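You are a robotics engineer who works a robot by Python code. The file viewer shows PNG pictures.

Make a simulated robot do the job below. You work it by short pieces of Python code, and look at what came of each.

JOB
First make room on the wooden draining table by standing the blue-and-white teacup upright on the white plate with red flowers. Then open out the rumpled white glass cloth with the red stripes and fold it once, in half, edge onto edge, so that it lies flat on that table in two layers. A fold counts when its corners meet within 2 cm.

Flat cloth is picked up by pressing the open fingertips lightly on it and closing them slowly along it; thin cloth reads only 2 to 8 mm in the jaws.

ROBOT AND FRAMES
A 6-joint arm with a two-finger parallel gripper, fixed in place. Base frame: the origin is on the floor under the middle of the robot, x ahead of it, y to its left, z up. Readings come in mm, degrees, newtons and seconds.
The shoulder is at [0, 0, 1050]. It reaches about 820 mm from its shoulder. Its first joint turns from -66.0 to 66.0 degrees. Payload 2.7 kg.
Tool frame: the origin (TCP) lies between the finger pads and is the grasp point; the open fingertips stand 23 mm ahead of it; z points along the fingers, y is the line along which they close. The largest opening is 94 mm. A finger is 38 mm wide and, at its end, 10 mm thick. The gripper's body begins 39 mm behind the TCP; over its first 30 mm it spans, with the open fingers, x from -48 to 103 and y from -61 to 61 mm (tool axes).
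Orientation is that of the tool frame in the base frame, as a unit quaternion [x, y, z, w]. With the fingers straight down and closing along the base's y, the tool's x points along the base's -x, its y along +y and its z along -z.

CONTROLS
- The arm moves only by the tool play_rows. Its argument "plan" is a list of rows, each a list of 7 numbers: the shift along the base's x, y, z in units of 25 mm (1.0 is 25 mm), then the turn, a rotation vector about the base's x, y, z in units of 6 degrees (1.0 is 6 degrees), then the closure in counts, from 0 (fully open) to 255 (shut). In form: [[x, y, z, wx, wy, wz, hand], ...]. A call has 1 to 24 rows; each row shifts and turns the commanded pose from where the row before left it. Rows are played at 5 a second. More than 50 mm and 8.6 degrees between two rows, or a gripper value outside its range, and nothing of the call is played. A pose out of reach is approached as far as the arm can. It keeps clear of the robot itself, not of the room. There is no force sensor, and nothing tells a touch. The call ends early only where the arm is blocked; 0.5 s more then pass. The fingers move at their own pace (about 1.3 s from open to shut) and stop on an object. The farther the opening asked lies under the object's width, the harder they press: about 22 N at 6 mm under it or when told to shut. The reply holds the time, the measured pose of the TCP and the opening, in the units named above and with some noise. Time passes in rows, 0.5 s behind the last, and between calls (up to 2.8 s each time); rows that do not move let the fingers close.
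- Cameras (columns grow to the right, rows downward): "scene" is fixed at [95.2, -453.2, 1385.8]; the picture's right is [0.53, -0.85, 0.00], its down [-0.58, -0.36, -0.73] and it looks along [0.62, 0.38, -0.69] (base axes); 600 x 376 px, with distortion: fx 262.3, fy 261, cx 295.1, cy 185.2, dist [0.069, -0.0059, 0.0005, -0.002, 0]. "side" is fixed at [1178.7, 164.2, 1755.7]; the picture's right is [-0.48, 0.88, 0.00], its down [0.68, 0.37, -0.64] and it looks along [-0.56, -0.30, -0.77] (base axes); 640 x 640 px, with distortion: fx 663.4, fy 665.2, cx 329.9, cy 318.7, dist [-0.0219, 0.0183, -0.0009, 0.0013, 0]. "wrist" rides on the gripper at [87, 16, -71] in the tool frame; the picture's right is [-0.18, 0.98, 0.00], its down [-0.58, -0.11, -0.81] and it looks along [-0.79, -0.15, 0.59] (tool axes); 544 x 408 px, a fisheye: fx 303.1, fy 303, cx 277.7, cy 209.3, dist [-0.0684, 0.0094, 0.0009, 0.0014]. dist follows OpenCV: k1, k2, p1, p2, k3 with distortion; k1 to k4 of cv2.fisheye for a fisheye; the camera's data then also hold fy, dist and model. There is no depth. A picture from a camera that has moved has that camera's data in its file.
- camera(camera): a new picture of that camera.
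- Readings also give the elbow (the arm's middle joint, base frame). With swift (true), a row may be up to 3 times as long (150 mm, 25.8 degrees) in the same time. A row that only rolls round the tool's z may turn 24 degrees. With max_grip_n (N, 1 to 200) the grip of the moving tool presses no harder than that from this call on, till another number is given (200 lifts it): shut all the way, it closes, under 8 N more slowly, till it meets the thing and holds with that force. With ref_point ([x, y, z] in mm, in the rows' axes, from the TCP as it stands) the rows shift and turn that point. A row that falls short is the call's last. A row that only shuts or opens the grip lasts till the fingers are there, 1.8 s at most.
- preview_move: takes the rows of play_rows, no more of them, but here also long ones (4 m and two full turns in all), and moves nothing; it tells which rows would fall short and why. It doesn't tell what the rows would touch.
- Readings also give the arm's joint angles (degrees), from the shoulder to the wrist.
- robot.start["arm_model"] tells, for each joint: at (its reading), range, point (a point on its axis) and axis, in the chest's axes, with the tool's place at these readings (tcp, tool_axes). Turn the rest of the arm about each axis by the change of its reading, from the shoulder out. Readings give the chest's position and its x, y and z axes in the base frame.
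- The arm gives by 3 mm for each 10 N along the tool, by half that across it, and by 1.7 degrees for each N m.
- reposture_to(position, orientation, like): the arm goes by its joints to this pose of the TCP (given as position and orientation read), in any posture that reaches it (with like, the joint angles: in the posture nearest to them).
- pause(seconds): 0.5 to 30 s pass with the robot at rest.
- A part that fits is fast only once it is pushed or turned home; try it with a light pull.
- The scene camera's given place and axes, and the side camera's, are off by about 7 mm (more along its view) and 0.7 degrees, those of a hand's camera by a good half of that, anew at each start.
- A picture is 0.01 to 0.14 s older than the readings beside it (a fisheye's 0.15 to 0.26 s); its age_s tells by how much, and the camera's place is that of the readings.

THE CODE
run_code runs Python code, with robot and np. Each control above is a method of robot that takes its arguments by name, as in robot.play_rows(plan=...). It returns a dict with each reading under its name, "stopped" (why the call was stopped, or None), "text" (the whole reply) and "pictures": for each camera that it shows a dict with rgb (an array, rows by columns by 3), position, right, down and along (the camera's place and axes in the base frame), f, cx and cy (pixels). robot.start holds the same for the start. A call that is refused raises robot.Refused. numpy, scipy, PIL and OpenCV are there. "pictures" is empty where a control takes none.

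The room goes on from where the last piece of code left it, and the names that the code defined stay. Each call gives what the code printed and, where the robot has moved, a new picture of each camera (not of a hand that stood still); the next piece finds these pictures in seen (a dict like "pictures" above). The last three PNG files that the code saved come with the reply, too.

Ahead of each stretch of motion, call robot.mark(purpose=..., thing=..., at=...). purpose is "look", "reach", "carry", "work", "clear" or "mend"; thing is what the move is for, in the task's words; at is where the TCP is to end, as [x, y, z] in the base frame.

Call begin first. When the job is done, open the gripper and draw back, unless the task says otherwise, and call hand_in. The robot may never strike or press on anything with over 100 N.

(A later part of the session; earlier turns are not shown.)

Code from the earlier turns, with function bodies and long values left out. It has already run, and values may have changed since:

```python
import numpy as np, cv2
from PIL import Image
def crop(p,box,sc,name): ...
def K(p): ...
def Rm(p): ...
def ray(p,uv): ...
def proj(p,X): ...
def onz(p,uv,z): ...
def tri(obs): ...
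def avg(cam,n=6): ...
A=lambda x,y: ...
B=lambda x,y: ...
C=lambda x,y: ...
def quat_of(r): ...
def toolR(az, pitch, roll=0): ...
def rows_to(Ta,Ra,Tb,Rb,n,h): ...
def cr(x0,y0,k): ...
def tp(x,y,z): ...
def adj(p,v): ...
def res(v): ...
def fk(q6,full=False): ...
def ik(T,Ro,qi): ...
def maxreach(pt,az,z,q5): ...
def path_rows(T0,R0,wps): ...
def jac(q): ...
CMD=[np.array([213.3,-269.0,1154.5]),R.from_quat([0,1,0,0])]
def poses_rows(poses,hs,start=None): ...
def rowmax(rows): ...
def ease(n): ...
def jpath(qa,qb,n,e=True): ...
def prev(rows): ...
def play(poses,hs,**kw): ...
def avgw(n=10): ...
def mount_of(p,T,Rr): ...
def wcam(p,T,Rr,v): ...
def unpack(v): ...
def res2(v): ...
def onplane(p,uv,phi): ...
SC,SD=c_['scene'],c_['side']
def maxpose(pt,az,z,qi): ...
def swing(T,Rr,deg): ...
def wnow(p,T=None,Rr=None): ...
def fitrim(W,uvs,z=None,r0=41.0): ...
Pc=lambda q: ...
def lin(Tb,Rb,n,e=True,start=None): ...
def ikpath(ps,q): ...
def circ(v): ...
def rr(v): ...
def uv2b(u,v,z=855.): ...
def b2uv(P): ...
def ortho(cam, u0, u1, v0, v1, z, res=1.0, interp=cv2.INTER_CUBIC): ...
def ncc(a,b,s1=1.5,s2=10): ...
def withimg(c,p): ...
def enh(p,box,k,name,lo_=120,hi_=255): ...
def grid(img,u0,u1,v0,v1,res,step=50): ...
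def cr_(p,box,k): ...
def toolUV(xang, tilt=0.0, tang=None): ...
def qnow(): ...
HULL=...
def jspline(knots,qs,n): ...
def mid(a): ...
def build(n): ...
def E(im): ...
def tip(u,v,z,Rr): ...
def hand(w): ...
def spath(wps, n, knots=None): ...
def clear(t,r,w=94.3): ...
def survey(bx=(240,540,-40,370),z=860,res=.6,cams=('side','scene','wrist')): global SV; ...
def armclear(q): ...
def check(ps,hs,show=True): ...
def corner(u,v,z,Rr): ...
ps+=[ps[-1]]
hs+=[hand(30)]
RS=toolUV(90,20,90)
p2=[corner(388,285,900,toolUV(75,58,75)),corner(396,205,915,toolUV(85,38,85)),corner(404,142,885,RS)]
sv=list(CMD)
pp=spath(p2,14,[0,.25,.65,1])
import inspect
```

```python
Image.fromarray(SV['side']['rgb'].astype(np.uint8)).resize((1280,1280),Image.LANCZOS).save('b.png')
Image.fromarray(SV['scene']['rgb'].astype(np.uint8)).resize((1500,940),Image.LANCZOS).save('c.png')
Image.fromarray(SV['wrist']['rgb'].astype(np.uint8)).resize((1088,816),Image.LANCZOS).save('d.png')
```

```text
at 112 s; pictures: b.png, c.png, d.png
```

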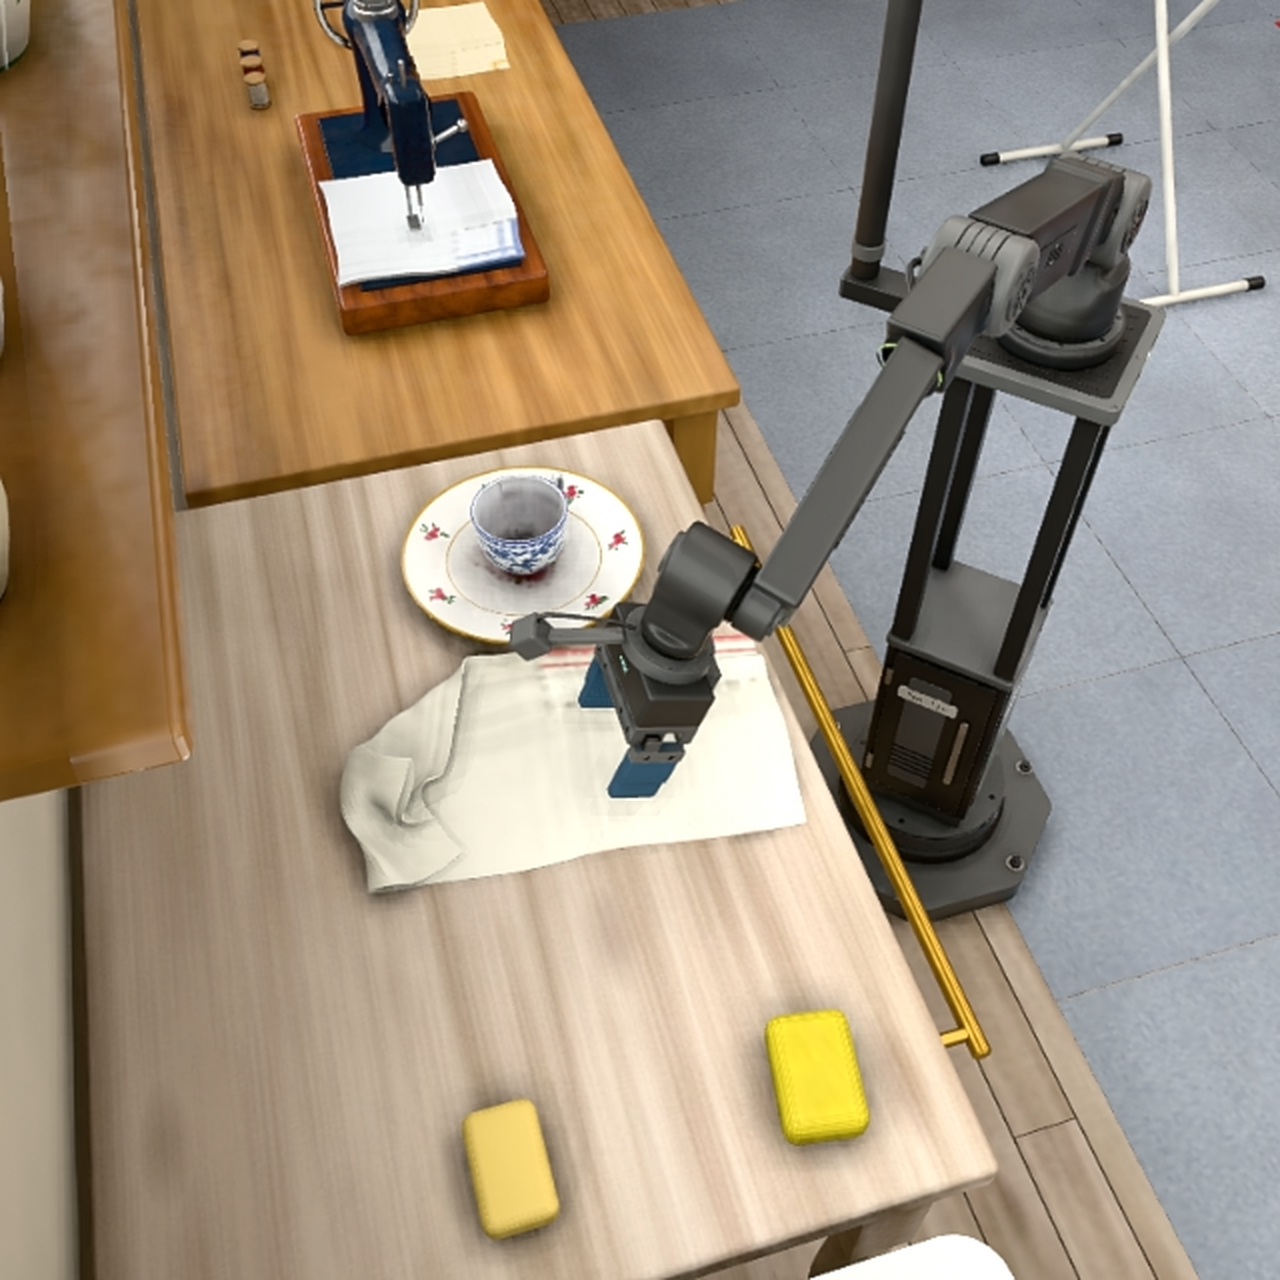

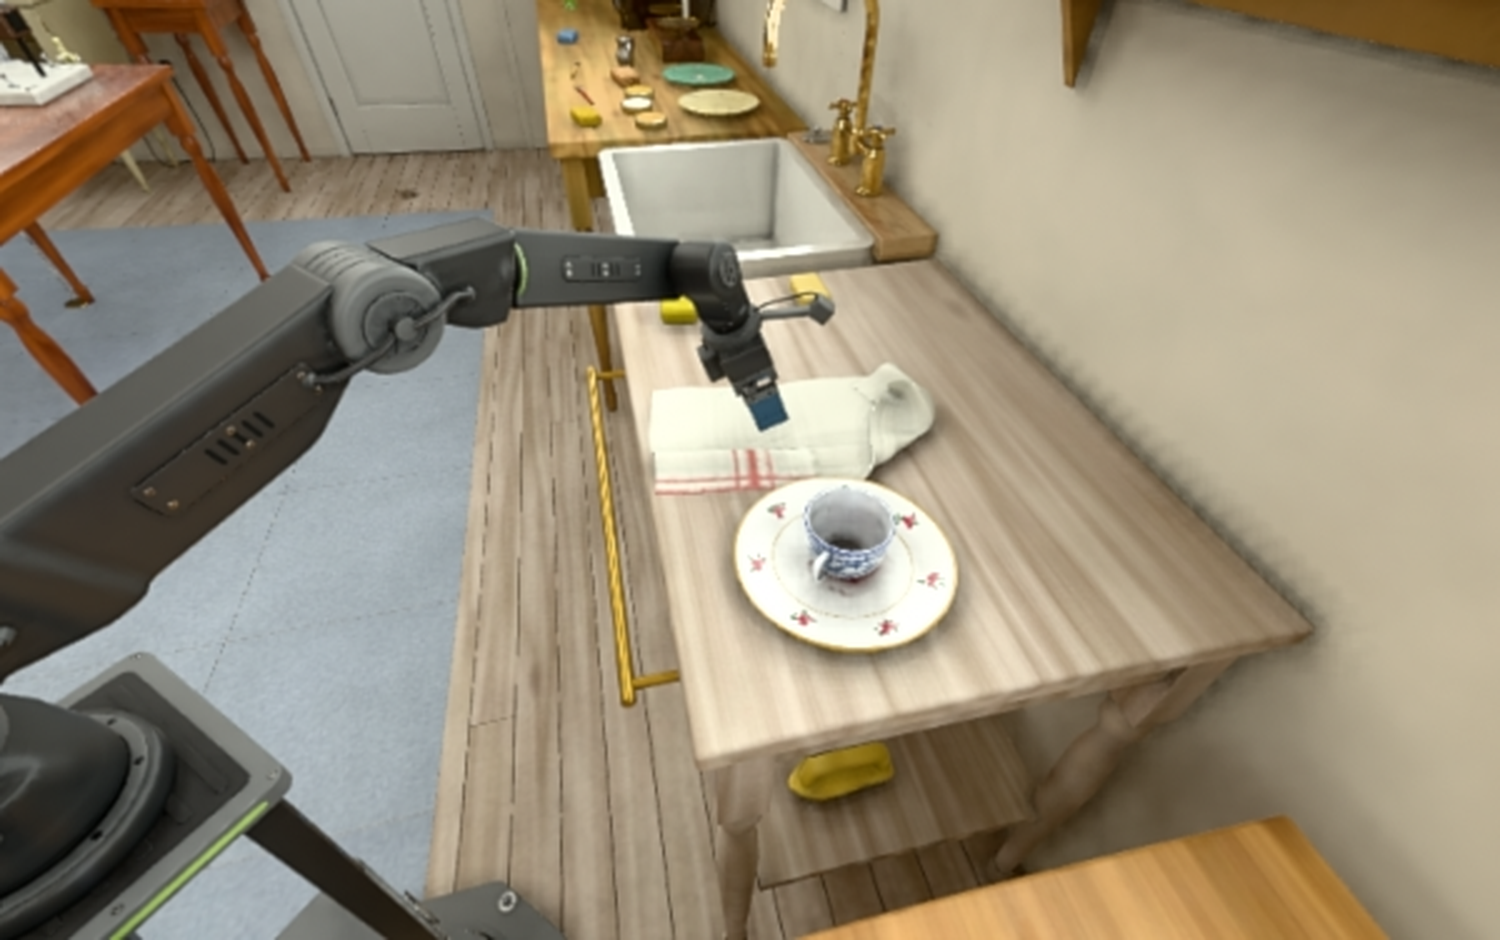

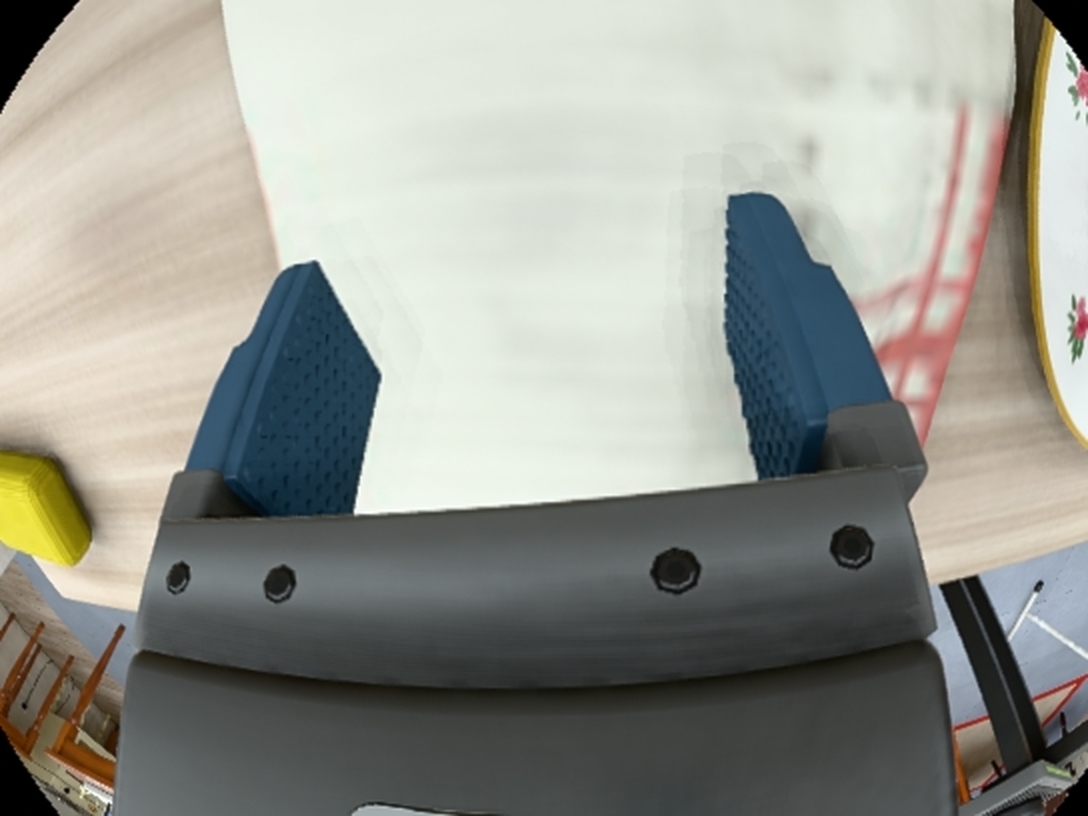

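```python
RS=toolUV(90,20,90)
a=corner(404,137,859,RS); b=corner(416,14,859,RS)
ps=lin(*a,4)+lin(*b,11,start=a)
ok=check(ps,hand(80),show=False)
if ok:
    robot.mark(purpose='work',thing='glass cloth: slide it nearer to reach its far corners',at=[float(x) for x in b[0]])
    r=play(ps,hand(80))
    survey(bx=(200,560,-120,380),z=861)
```

```text
[13.8  0. ] every row is in reach min clear (tips, body, cup, arm-cup, arm-table) [  2.   56.9 139.  166.   65. ]
t 115.5 pos [572.5, -44.1, 889.4] err [-0.4 -1.1  2.3] [-0.2 -0.4  0. ] w 79.3 q [-4.6, 49.7, 0.0, 84.0, -27.0, 35.6, -109.7] stopped None
at 117 s; pictures: scene, wrist, side, a.png
```

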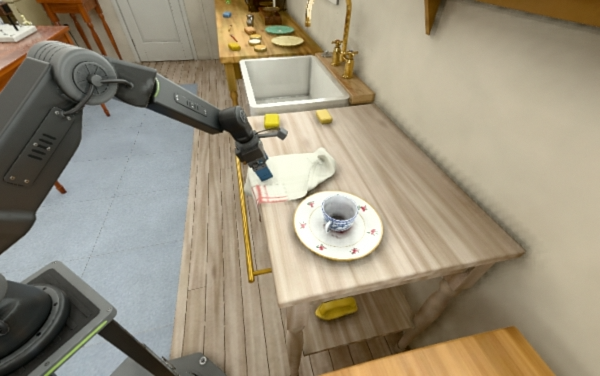

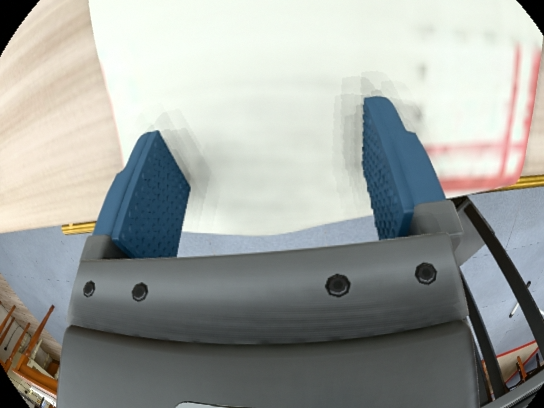

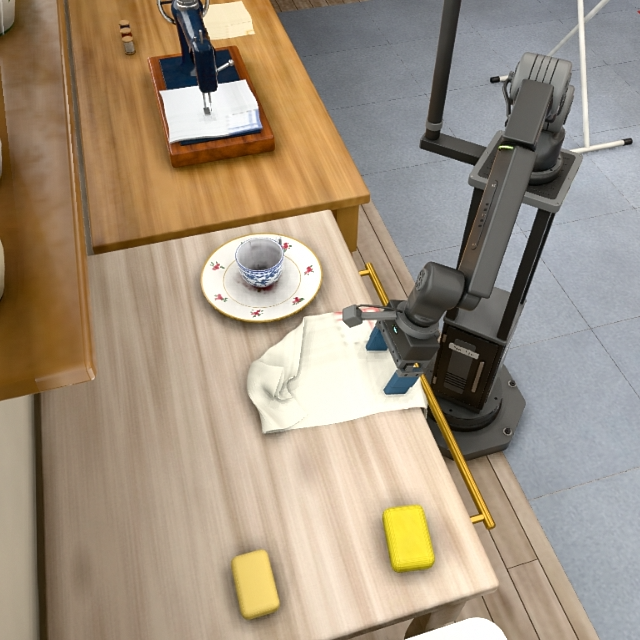

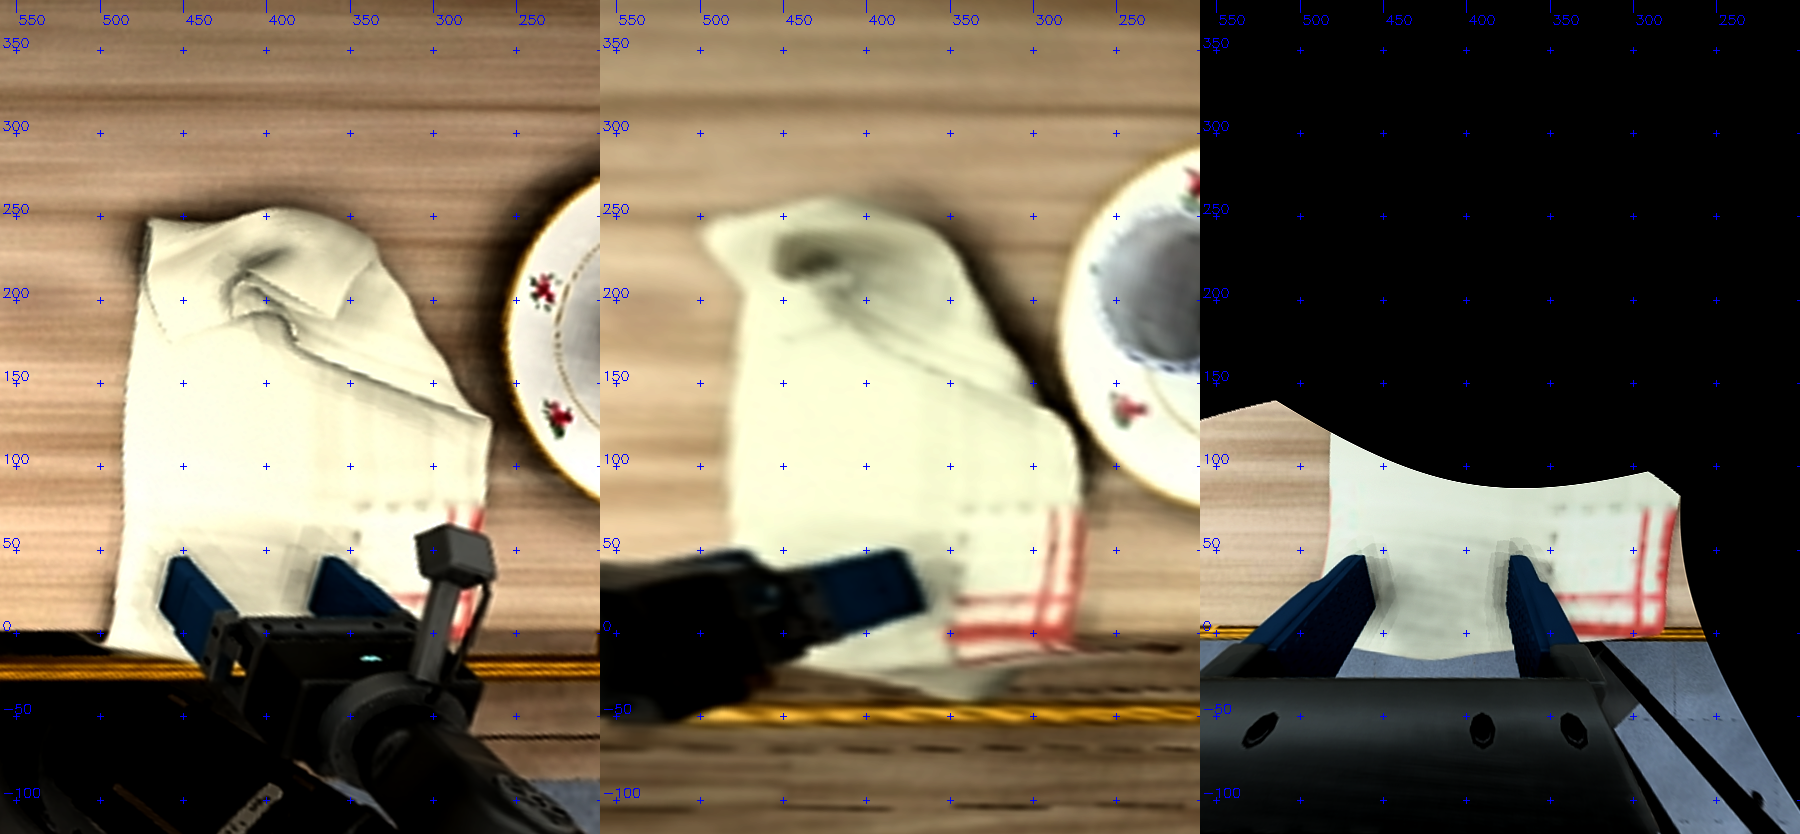

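```python
enh(SV['side'],(230,320,330,445),9,'b.png',110)
enh(SV['scene'],(270,135,350,210),12,'c.png',100)
enh(SV['scene'],(225,140,305,230),10,'d.png',20)
```

```text
at 117 s; pictures: b.png, c.png, d.png
```

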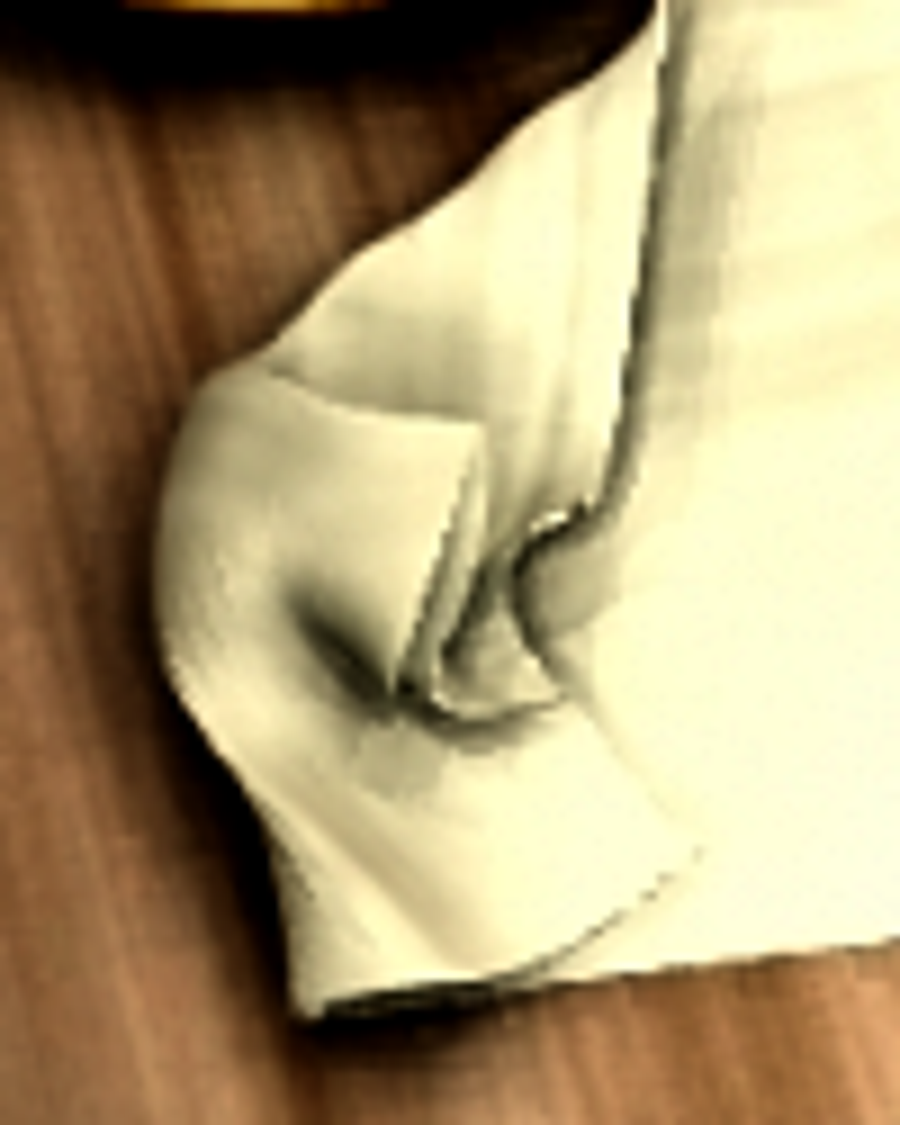

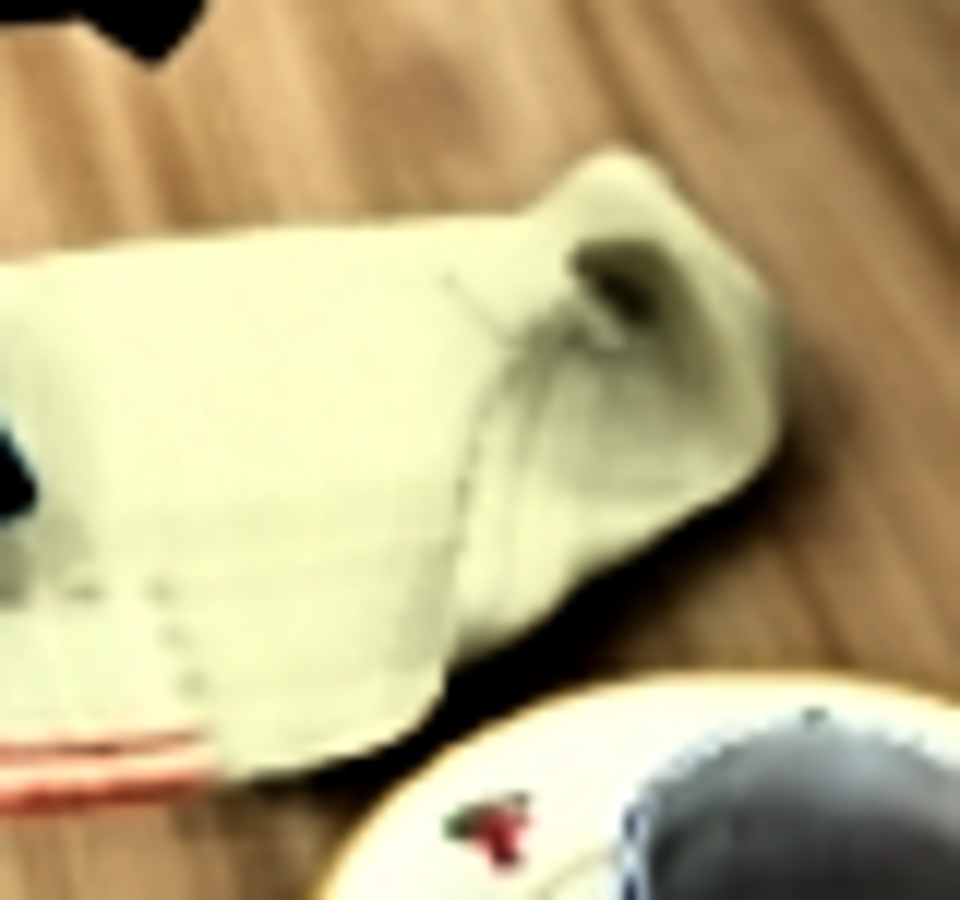

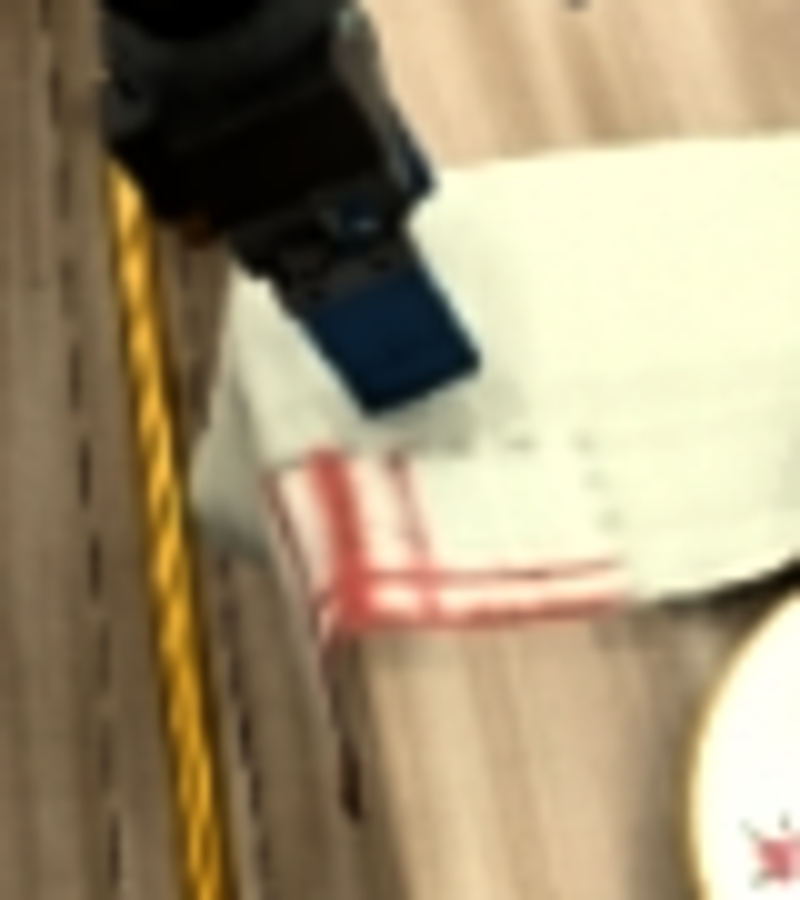

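```python
SV0=dict(SV)
RH=toolUV(90,25,90)
w1=corner(415,24,885,RS); w2=corner(410,90,925,toolUV(90,23,90)); w3=corner(405,165,935,RH)
ps=spath([w1,w2,w3],9,[0,.25,.62,1])
hs=list(np.linspace(hand(80),hand(50),10)[1:]); hs[0]=hs[1]=hand(80)
ok=check(ps,hs)
if ok:
    robot.mark(purpose='reach',thing='glass cloth: its turned-in red-side far corner',at=[float(x) for x in w3[0]])
    r=play(ps,hs)
    survey(bx=(240,520,60,300),z=865,res=.45)
    enh(SV['wrist'],(60,0,480,280),3,'b.png',90)
```

```text
[415.7  34.3 876.9] [  -4.4   49.2   82.9  -25.3   37.4 -111.7] 0.0 3.65 (13.4, 68.3, 195, 229, 76)
[415.2  40.1 888.5] [  -3.9   48.6   81.4  -24.1   39.1 -113.6] 0.0 3.81 (25.1, 80.0, 192, 228, 88)
[414.2  50.8 901.5] [  -3.1   48.5   79.   -23.1   41.1 -115.8] 0.0 3.97 (37.9, 92.5, 188, 225, 101)
[412.7  70.9 916. ] [  -1.7   49.3   74.7  -22.7   43.4 -118.4] 0.0 4.11 (52.1, 105.9, 181, 218, 115)
[410.9  94.6 928.2] [  -0.1   51.    69.3  -22.3   45.7 -121.1] 0.0 4.16 (63.9, 116.6, 174, 211, 126)
[409.4 116.2 934.5] [   1.3   53.5   63.5  -21.7   47.8 -123.7] 0.0 4.12 (69.9, 121.9, 169, 204, 132)
[407.9 137.6 938.8] [   2.7   56.6   56.9  -20.8   50.3 -126.5] 0.0 3.96 (74.1, 125.3, 164, 198, 135)
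[406.4 159.6 941.8] [   4.    60.6   48.7  -19.8   53.4 -129.5] 0.0 3.59 (76.9, 127.7, 162, 193, 138)
[405.  182.2 943. ] [   5.4   66.3   37.3  -18.6   58.  -133. ] 0.0 2.78 (78.0, 128.3, 155, 188, 139)
[26.2  1.2] every row is in reach min clear (tips, body, cup, arm-cup, arm-table) [ 13.4  68.3 155.  188.   76. ]
t 119.1 pos [669.6, -156.3, 963.7] err [-0.4 -0.3 -0.2] [ 0.1 -0.   0.1] w 49.7 q [5.5, 66.2, 0.0, 37.6, -18.5, 57.9, -133.0] stopped None
at 119 s; pictures: scene, wrist, side, a.png, b.png
```

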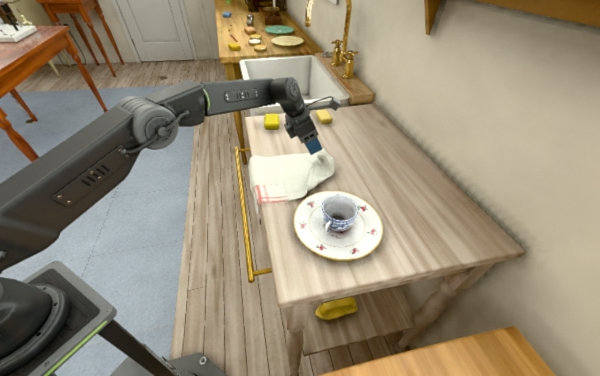

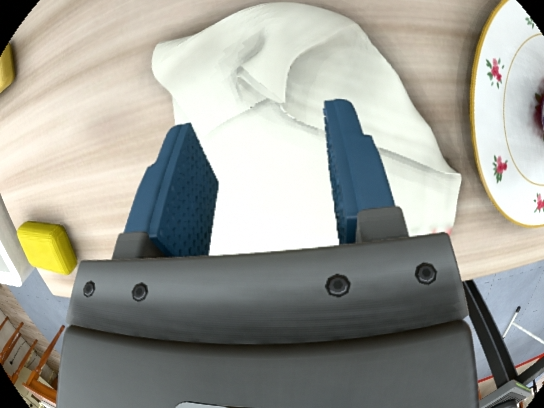

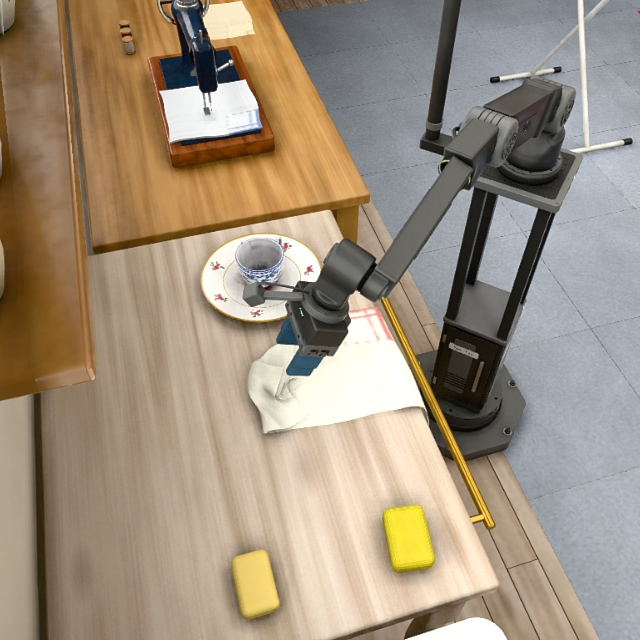

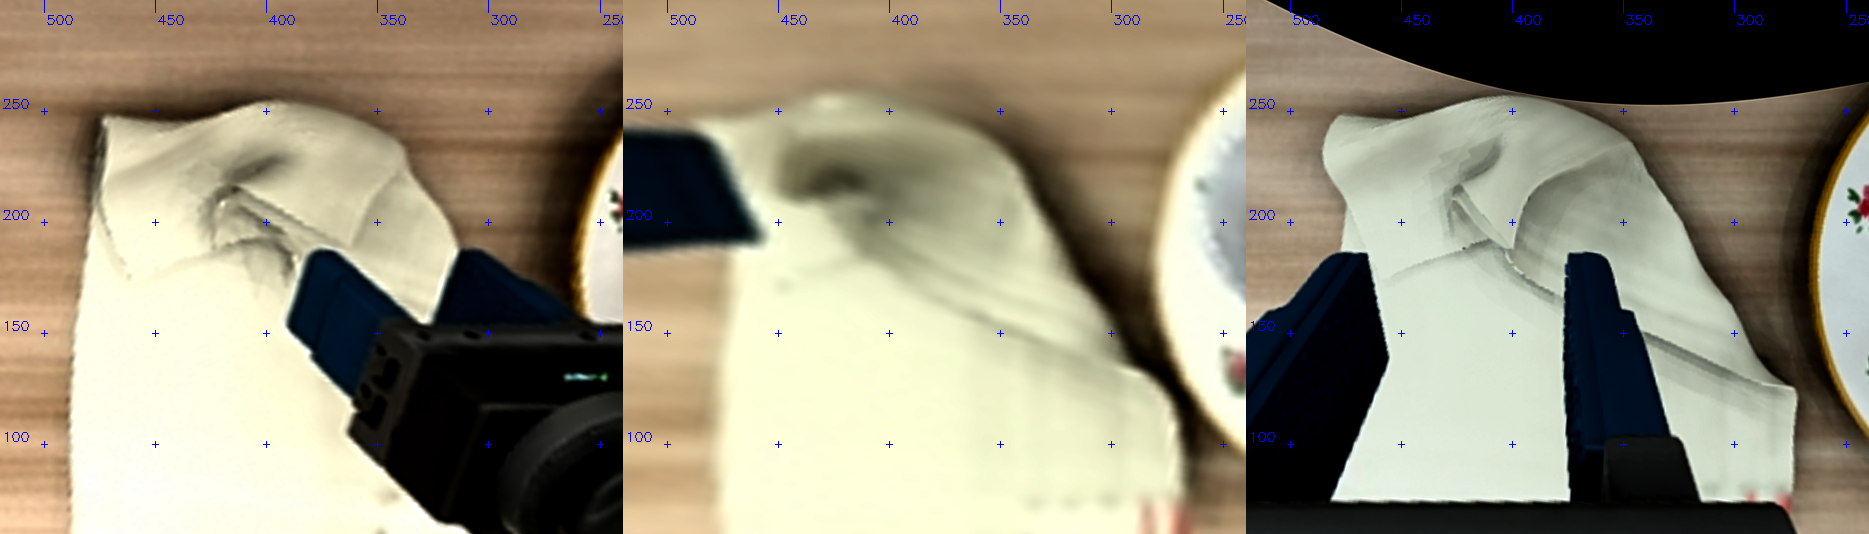

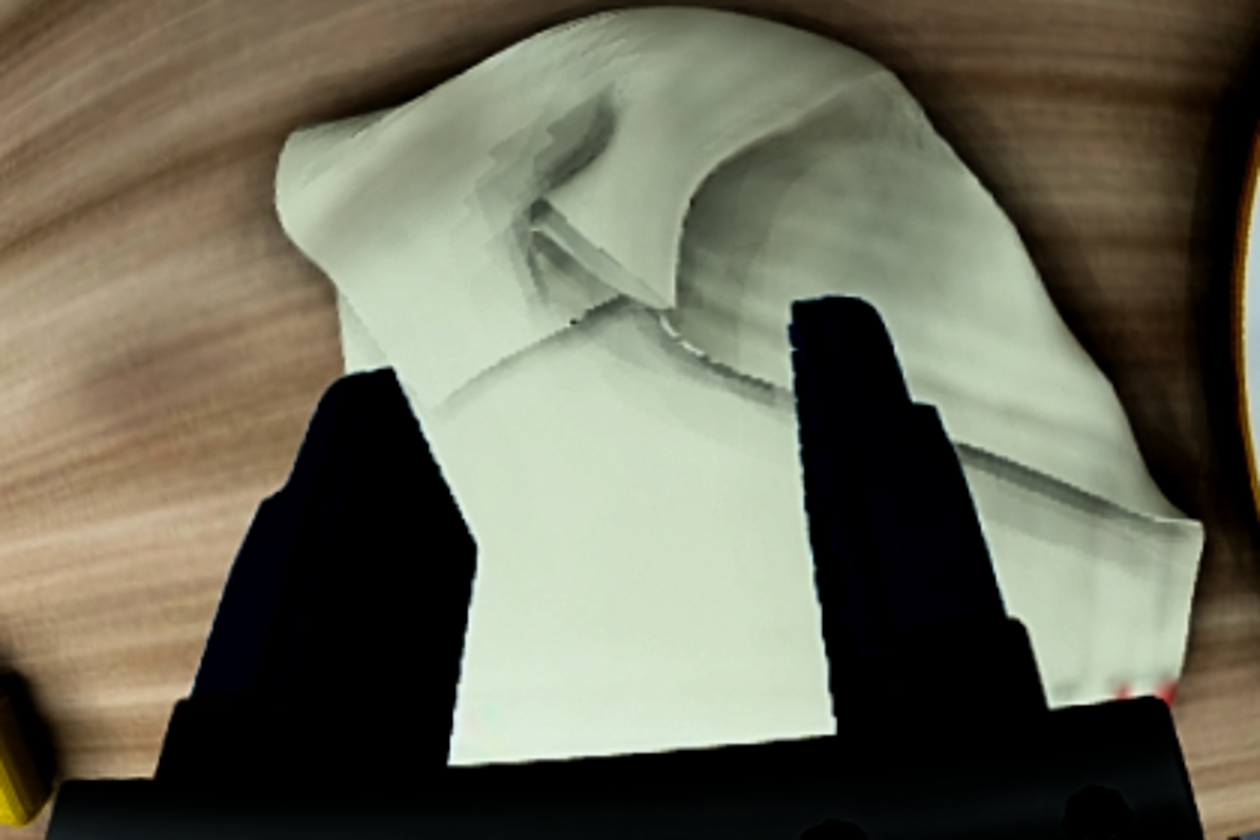

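```python
def enh2(p,box,k,name,lo=2,hi=99.5):
    a=p['rgb'].astype(float).mean(2)[box[1]:box[3],box[0]:box[2]]
    l,h=np.percentile(a,[lo,hi]);a=np.clip((a-l)/(h-l),0,1)*255
    im=Image.fromarray(a.astype(np.uint8));im.resize((int(im.width*k),int(im.height*k)),Image.BICUBIC).save(name)
SW={'wrist':wnow(avgw(20)[0]),'side':withimg(SD,avg('side',20))}
enh2(SW['wrist'],(200,40,320,145),9,'b.png')
enh2(SW['side'],(262,362,315,420),16,'c.png',8)
enh2(SV0['side'],(262,362,315,420),16,'d.png',2)
```

```text
at 119 s; pictures: b.png, c.png, d.png
```

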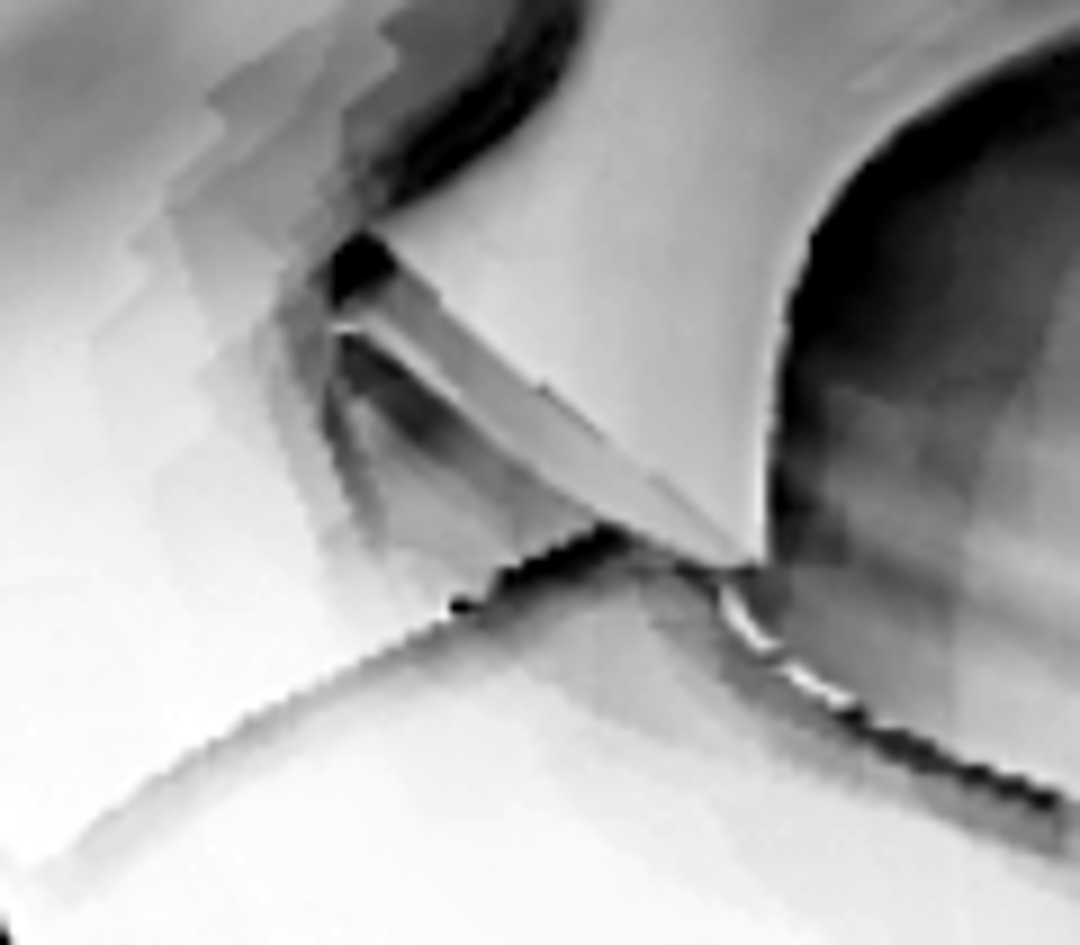

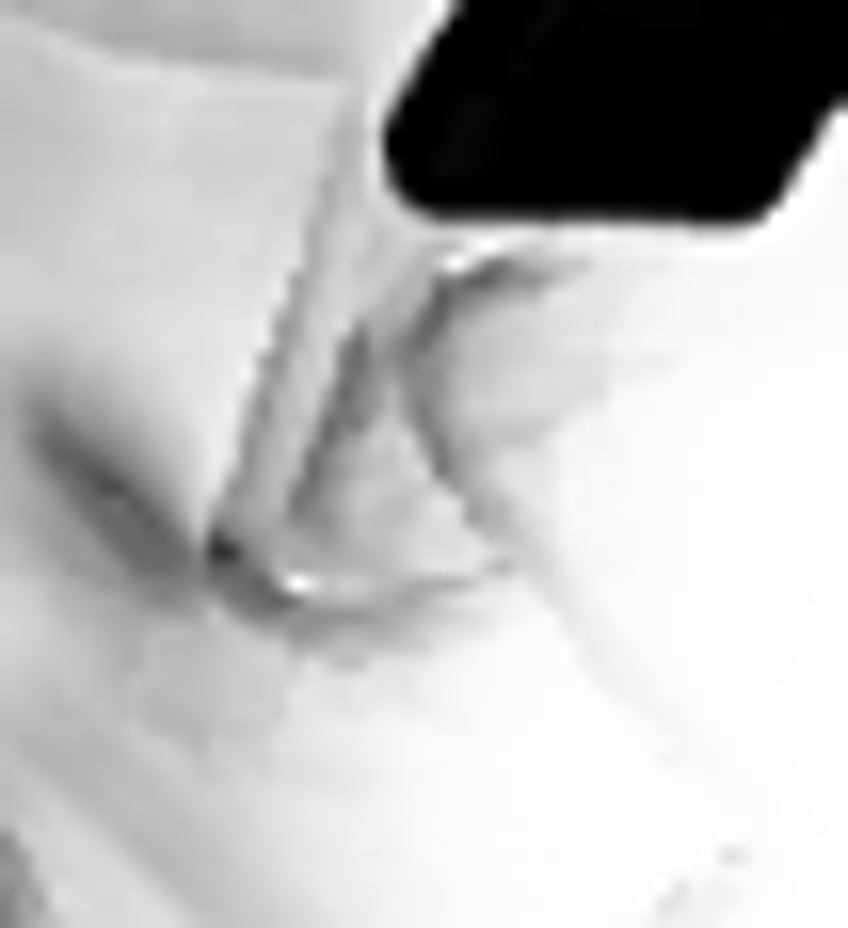

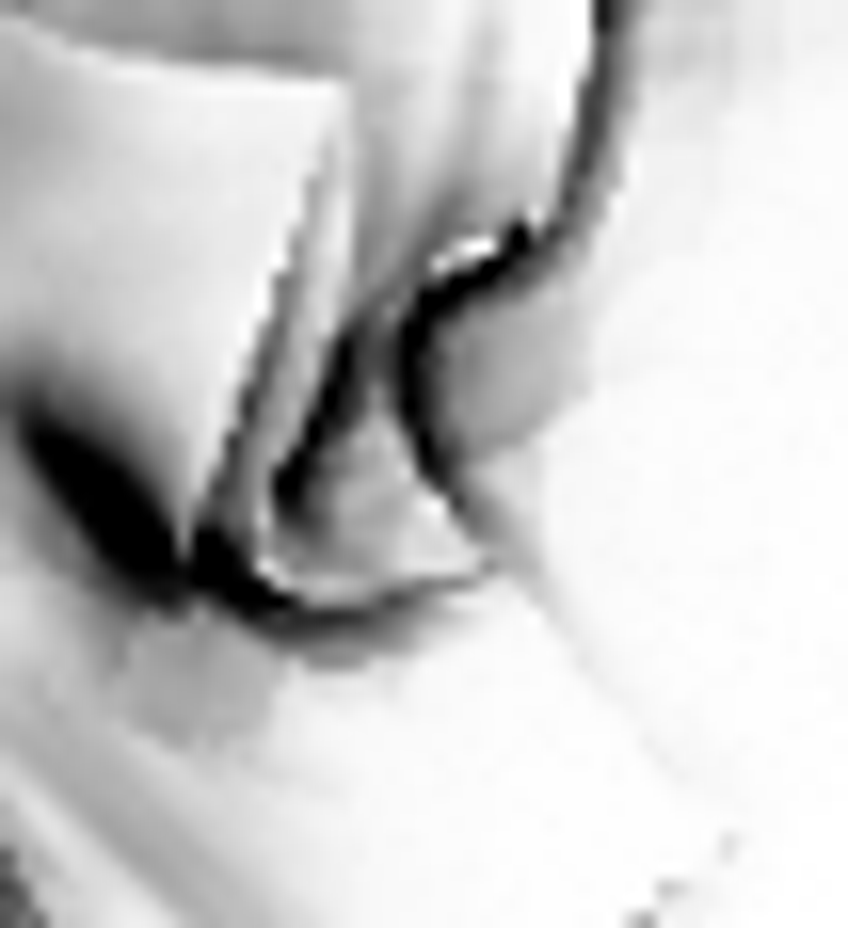

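```python
cw=cr(200,40,9);cs=cr(262,362,16)
for n,w,s in [('fin top',(765,565),(348,85)),('A',(420,612),(515,562)),('Hturn',(338,325),(285,580)),('fin outer',(375,235),(205,540)),('arch',(615,520),(395,355)),('kink',(800,680),(530,235)),('B',(30,880),(750,850))]:
    X,res=tri([(SW['wrist'],cw(*w)),(SW['side'],cs(*s))]);print(n,b2uv(X),res)
```

```text
fin top [396.4 195.1 912.2] [array([-0.1, -0.6]), array([ 0.2, -0.1])]
A [424.8 188.2 866.7] [array([0.1, 0.8]), array([-0.3,  0.1])]
Hturn [425.1 210.9 874. ] [array([0. , 0.3]), array([-0.1,  0. ])]
fin outer [420.7 217.2 877.5] [array([-0. , -0.4]), array([ 0.2, -0. ])]
arch [407.9 194.9 881.9] [array([0. , 0.1]), array([-0., -0.])]
kink [397.7 180.3 881.3] [array([0.6, 3.1]), array([-1.1,  0.4])]
B [460.2 173.2 862.1] [array([-0.1, -0.4]), array([ 0.2, -0.1])]
at 119 s; pictures: none, as the robot has not moved
```

```python
print(HULL); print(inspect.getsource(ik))
def lowpt(u,v,z,Rr,w=0.):
    # pose whose lowest fingertip edge has its middle at (u,v) and its lowest point at z
    P=np.array([[sx*19,sy*(w/2+10),23] for sx in(-1,1) for sy in(-1,1)]);Q=Rr.apply(P)
    sy=np.sign(-Rr.apply([0,1,0])[2]) or 1
    m=Rr.apply([0,sy*(w/2+10),23])
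    T=uv2b(u,v,0)-m;T[2]=z-Q[:,2].min();return T,Rr
q0=qnow()
for (u,v) in [(412,176),(335,235),(262,295)]:
  for ta in (90,105,120,135):
    for tl in (40,50,58):
        T,Rr=lowpt(u,v,863.5,toolUV(ta-90,tl,ta),0)
        q,e=ik(T,Rr,q0+[0,0,0,-10,0,-30])
        print((u,v),ta,tl,q,round(e,1),round(np.linalg.det(jac(q)),2),clear(T,Rr,0),armclear(q))
```

```text
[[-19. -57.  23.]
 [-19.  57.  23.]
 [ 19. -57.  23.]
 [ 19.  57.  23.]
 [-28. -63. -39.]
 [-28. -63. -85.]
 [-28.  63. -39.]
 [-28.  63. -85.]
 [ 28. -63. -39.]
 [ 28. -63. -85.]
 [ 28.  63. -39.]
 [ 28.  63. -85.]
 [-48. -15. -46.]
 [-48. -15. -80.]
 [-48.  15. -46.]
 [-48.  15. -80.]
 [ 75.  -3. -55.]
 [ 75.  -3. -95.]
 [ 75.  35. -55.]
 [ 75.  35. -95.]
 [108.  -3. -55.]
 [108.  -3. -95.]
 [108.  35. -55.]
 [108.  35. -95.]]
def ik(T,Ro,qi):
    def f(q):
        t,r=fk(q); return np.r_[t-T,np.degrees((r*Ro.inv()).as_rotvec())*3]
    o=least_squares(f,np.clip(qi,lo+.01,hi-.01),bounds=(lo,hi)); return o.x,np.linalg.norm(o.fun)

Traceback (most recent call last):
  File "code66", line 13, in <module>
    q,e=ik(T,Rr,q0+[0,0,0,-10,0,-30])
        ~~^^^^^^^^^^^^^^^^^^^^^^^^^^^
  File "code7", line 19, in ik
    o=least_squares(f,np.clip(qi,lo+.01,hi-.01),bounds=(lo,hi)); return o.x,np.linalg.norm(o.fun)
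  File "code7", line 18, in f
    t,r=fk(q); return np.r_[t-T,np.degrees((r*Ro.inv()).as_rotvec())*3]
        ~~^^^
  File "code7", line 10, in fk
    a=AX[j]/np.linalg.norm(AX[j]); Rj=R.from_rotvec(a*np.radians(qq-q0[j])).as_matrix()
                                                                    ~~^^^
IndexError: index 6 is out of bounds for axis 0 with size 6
at 119 s; pictures: none, as the robot has not moved
```

```python
am=robot.start['arm_model']
q0=np.array(am['at'])
qn=qnow();print(fk(qn)[0],CMD[0])
for (u,v) in [(412,176),(335,235),(262,295)]:
  for ta in (90,105,120,135):
    for tl in (40,50,58):
        T,Rr=lowpt(u,v,863.5,toolUV(ta-90,tl,ta),0)
        q,e=ik(T,Rr,qn+[0,0,0,-10,0,-30])
        print((u,v),ta,tl,q,round(e,1),round(np.linalg.det(jac(q)),2),clear(T,Rr,0),armclear(q))
```

```text
[ 669.2 -157.1  963.5] [ 670.  -156.   963.9]
(412, 176) 90 40 [   4.6   63.1   69.   -68.    27.9 -172. ] 13.4 2.48 (6.5, 19.9, 163) (171, 45)
(412, 176) 90 50 [   4.8   63.3   71.8  -85.3   29.8 -156.8] 0.0 2.83 (6.5, 5.8, 164) (176, 39)
(412, 176) 90 58 [   5.3   63.5   75.5 -104.9   34.1 -138.4] 0.0 3.43 (6.5, -5.6, 166) (179, 27)
(412, 176) 105 40 [   1.9   68.5   56.8  -56.    43.  -172. ] 11.4 3.17 (6.5, 19.9, 172) (186, 47)
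(412, 176) 105 50 [   1.1   69.4   58.7  -68.2   45.  -162.6] 0.0 3.39 (6.5, 5.8, 178) (194, 39)
(412, 176) 105 58 [   0.8   69.7   62.7  -82.2   47.4 -149.7] 0.0 3.79 (6.5, -5.6, 182) (199, 27)
(412, 176) 120 40 [   0.3   77.6   37.1  -46.9   60.2 -172. ] 10.0 2.42 (6.5, 19.9, 178) (198, 48)
(412, 176) 120 50 [  -1.1   81.8   32.8  -55.7   64.3 -168.5] 0.0 1.92 (6.5, 5.8, 186) (210, 39)
(412, 176) 120 58 [  -1.9   81.9   37.1  -65.8   64.9 -160.2] 0.0 2.36 (6.5, -5.6, 187) (217, 27)
(412, 176) 135 40 [  -0.1   87.6   15.9  -41.8   74.7 -170.8] 22.2 0.0 (6.5, 19.9, 180) (199, 51)
(412, 176) 135 50 [  -1.7   89.5   16.9  -52.    75.8 -166. ] 22.0 -0.0 (6.5, 5.8, 186) (210, 40)
(412, 176) 135 58 [  -2.6   91.3   17.6  -60.    77.1 -162.3] 23.0 -0.0 (6.5, -5.6, 188) (218, 29)
(335, 235) 90 40 [  14.5   63.6   69.2  -75.4   20.7 -172. ] 19.0 1.87 (6.5, 19.9, 84) (83, 42)
(335, 235) 90 50 [  14.8   64.    70.2  -90.1   22.7 -159.3] 0.0 2.2 (6.5, 5.8, 84) (88, 39)
(335, 235) 90 58 [  16.    64.    74.  -115.4   27.2 -135.5] 0.0 2.88 (6.5, -5.6, 84) (89, 27)
(335, 235) 105 40 [  11.1   67.8   59.7  -62.5   35.1 -172. ] 18.5 2.75 (6.5, 19.9, 93) (100, 43)
(335, 235) 105 50 [  10.5   69.3   59.1  -71.5   37.9 -166. ] 0.0 2.95 (6.5, 5.8, 95) (107, 39)
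(335, 235) 105 58 [  10.7   69.1   64.   -89.1   40.1 -149.4] 0.0 3.4 (6.5, -5.6, 97) (111, 27)
(335, 235) 120 40 [   8.9   74.9   43.9  -51.9   51.  -172. ] 17.5 2.71 (6.5, 19.9, 103) (114, 45)
(335, 235) 120 50 [   7.8   79.9   36.8  -58.    56.4 -171.5] 0.0 2.17 (6.5, 5.8, 108) (125, 39)
(335, 235) 120 58 [   7.2   79.3   42.7  -70.3   56.5 -160.4] 0.0 2.71 (6.5, -5.6, 113) (131, 27)
(335, 235) 135 40 [   8.    84.5   23.   -44.6   66.6 -172. ] 23.2 0.88 (6.5, 19.9, 112) (119, 49)
(335, 235) 135 50 [   6.7   89.6   17.1  -53.2   70.1 -170.8] 18.9 0.0 (6.5, 5.8, 118) (129, 39)
(335, 235) 135 58 [   5.8   91.4   17.7  -61.8   71.2 -166.1] 18.2 0.0 (6.5, -5.6, 119) (136, 29)
(262, 295) 90 40 [  23.7   67.    63.9  -82.4   14.2 -172. ] 29.7 1.23 (6.5, 19.9, 29) (13, 38)
(262, 295) 90 50 [  23.1   68.6   61.2  -83.8   16.7 -172. ] 1.8 1.42 (6.5, 5.8, 21) (20, 38)
(262, 295) 90 58 [  25.3   68.1   65.2 -119.4   19.2 -138.4] 0.0 2.03 (6.5, -5.6, 17) (7, 27)
(262, 295) 105 40 [  20.    70.2   56.7  -69.3   28.2 -172. ] 30.9 2.12 (6.5, 19.9, 40) (29, 38)
(262, 295) 105 50 [  19.2   72.8   52.6  -72.2   31.9 -172. ] 5.5 2.21 (6.5, 5.8, 37) (38, 36)
(262, 295) 105 58 [  19.6   72.8   56.3  -89.5   33.4 -156.2] 0.0 2.58 (6.5, -5.6, 37) (40, 27)
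(262, 295) 120 40 [  17.3   75.9   43.9  -57.9   42.9 -172. ] 32.0 2.3 (6.5, 19.9, 55) (44, 41)
(262, 295) 120 50 [  16.3   80.3   37.4  -62.9   47.6 -172. ] 12.2 1.93 (6.5, 5.8, 55) (54, 35)
(262, 295) 120 58 [  15.5   86.    29.   -67.8   52.2 -171.6] 0.0 1.18 (6.5, -5.6, 55) (63, 27)
(262, 295) 135 40 [  15.9   83.1   27.6  -49.2   56.9 -172. ] 37.5 1.25 (6.5, 19.9, 64) (50, 45)
(262, 295) 135 50 [  14.9   88.    21.1  -56.4   60.6 -172. ] 28.5 0.45 (6.5, 5.8, 66) (58, 37)
(262, 295) 135 58 [  14.2   91.4   18.   -63.9   62.6 -169.5] 25.6 -0.0 (6.5, -5.6, 69) (63, 29)
at 119 s; pictures: none, as the robot has not moved
```

```python
def lead(u,v,z,Rr,w=94.):
    # pose with the lower finger's outer, -x fingertip corner at (u,v,z)
    sy=np.sign(-Rr.apply([0,1,0])[2])
    return uv2b(u,v,z)-Rr.apply([-19,sy*(w/2+10),23]),Rr
def tips(T,Rr,w):
    return np.round(b2uv(T+Rr.apply([[sx*19,sy*(w/2+d),23] for sy in(-1,1) for d in(0,10) for sx in(-1,1)])),0)
RW=toolUV(25,45,105)
for p in [(401,160),(386,184),(320,238),(250,296)]:
  for Rr in (toolUV(25,45,105),toolUV(28,50,102),toolUV(25,55,100)):
    T,_=lead(*p,863,Rr,80);q,e=ik(T,Rr,qn+[0,0,0,-10,0,-30]);print(p,q,round(e,1),round(np.linalg.det(jac(q)),2),clear(T,Rr,80),armclear(q))
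print(tips(*lead(401,160,863,RW,80),80))
```

```text
(401, 160) [   2.8   68.6   51.7  -54.9   46.7 -167.9] 0.0 3.1 (6.0, 39.7, 166) (183, 75)
(401, 160) [   3.2   64.6   62.2  -68.4   41.7 -150.5] 0.0 3.38 (6.0, 34.4, 161) (179, 71)
(401, 160) [   3.2   63.1   67.7  -80.8   40.7 -140.9] 0.0 3.58 (6.0, 29.4, 165) (182, 67)
(386, 184) [   5.1   71.3   46.4  -53.3   46.4 -172. ] 1.4 2.7 (6.0, 39.7, 148) (164, 74)
(386, 184) [   5.6   66.9   57.5  -66.4   40.9 -155. ] 0.0 3.08 (6.0, 34.4, 144) (160, 71)
(386, 184) [   5.7   65.    63.8  -79.7   39.2 -144.4] 0.0 3.31 (6.0, 29.4, 146) (162, 67)
(320, 238) [  12.9   71.3   47.9  -58.    38.9 -172. ] 11.4 2.38 (6.0, 39.7, 90) (96, 70)
(320, 238) [  13.4   69.2   52.8  -64.5   35.9 -162.9] 0.0 2.49 (6.0, 34.4, 82) (93, 71)
(320, 238) [  13.9   66.7   60.4  -81.    33.1 -149.1] 0.0 2.72 (6.0, 29.4, 82) (92, 67)
(250, 296) [  20.9   74.1   44.7  -63.4   31.6 -172. ] 26.9 1.76 (6.0, 39.7, 54) (41, 64)
(250, 296) [  21.1   74.5   43.   -61.4   31.3 -172. ] 7.8 1.65 (6.0, 34.4, 43) (43, 68)
(250, 296) [  21.5   72.7   48.   -72.4   28.4 -164. ] 0.0 1.76 (6.0, 29.4, 37) (42, 67)
[[398. 166. 870.]
 [432. 180. 875.]
 [401. 160. 863.]
 [436. 174. 868.]
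 [370. 216. 926.]
 [405. 231. 930.]
 [366. 223. 933.]
 [401. 237. 937.]]
at 119 s; pictures: none, as the robot has not moved
```

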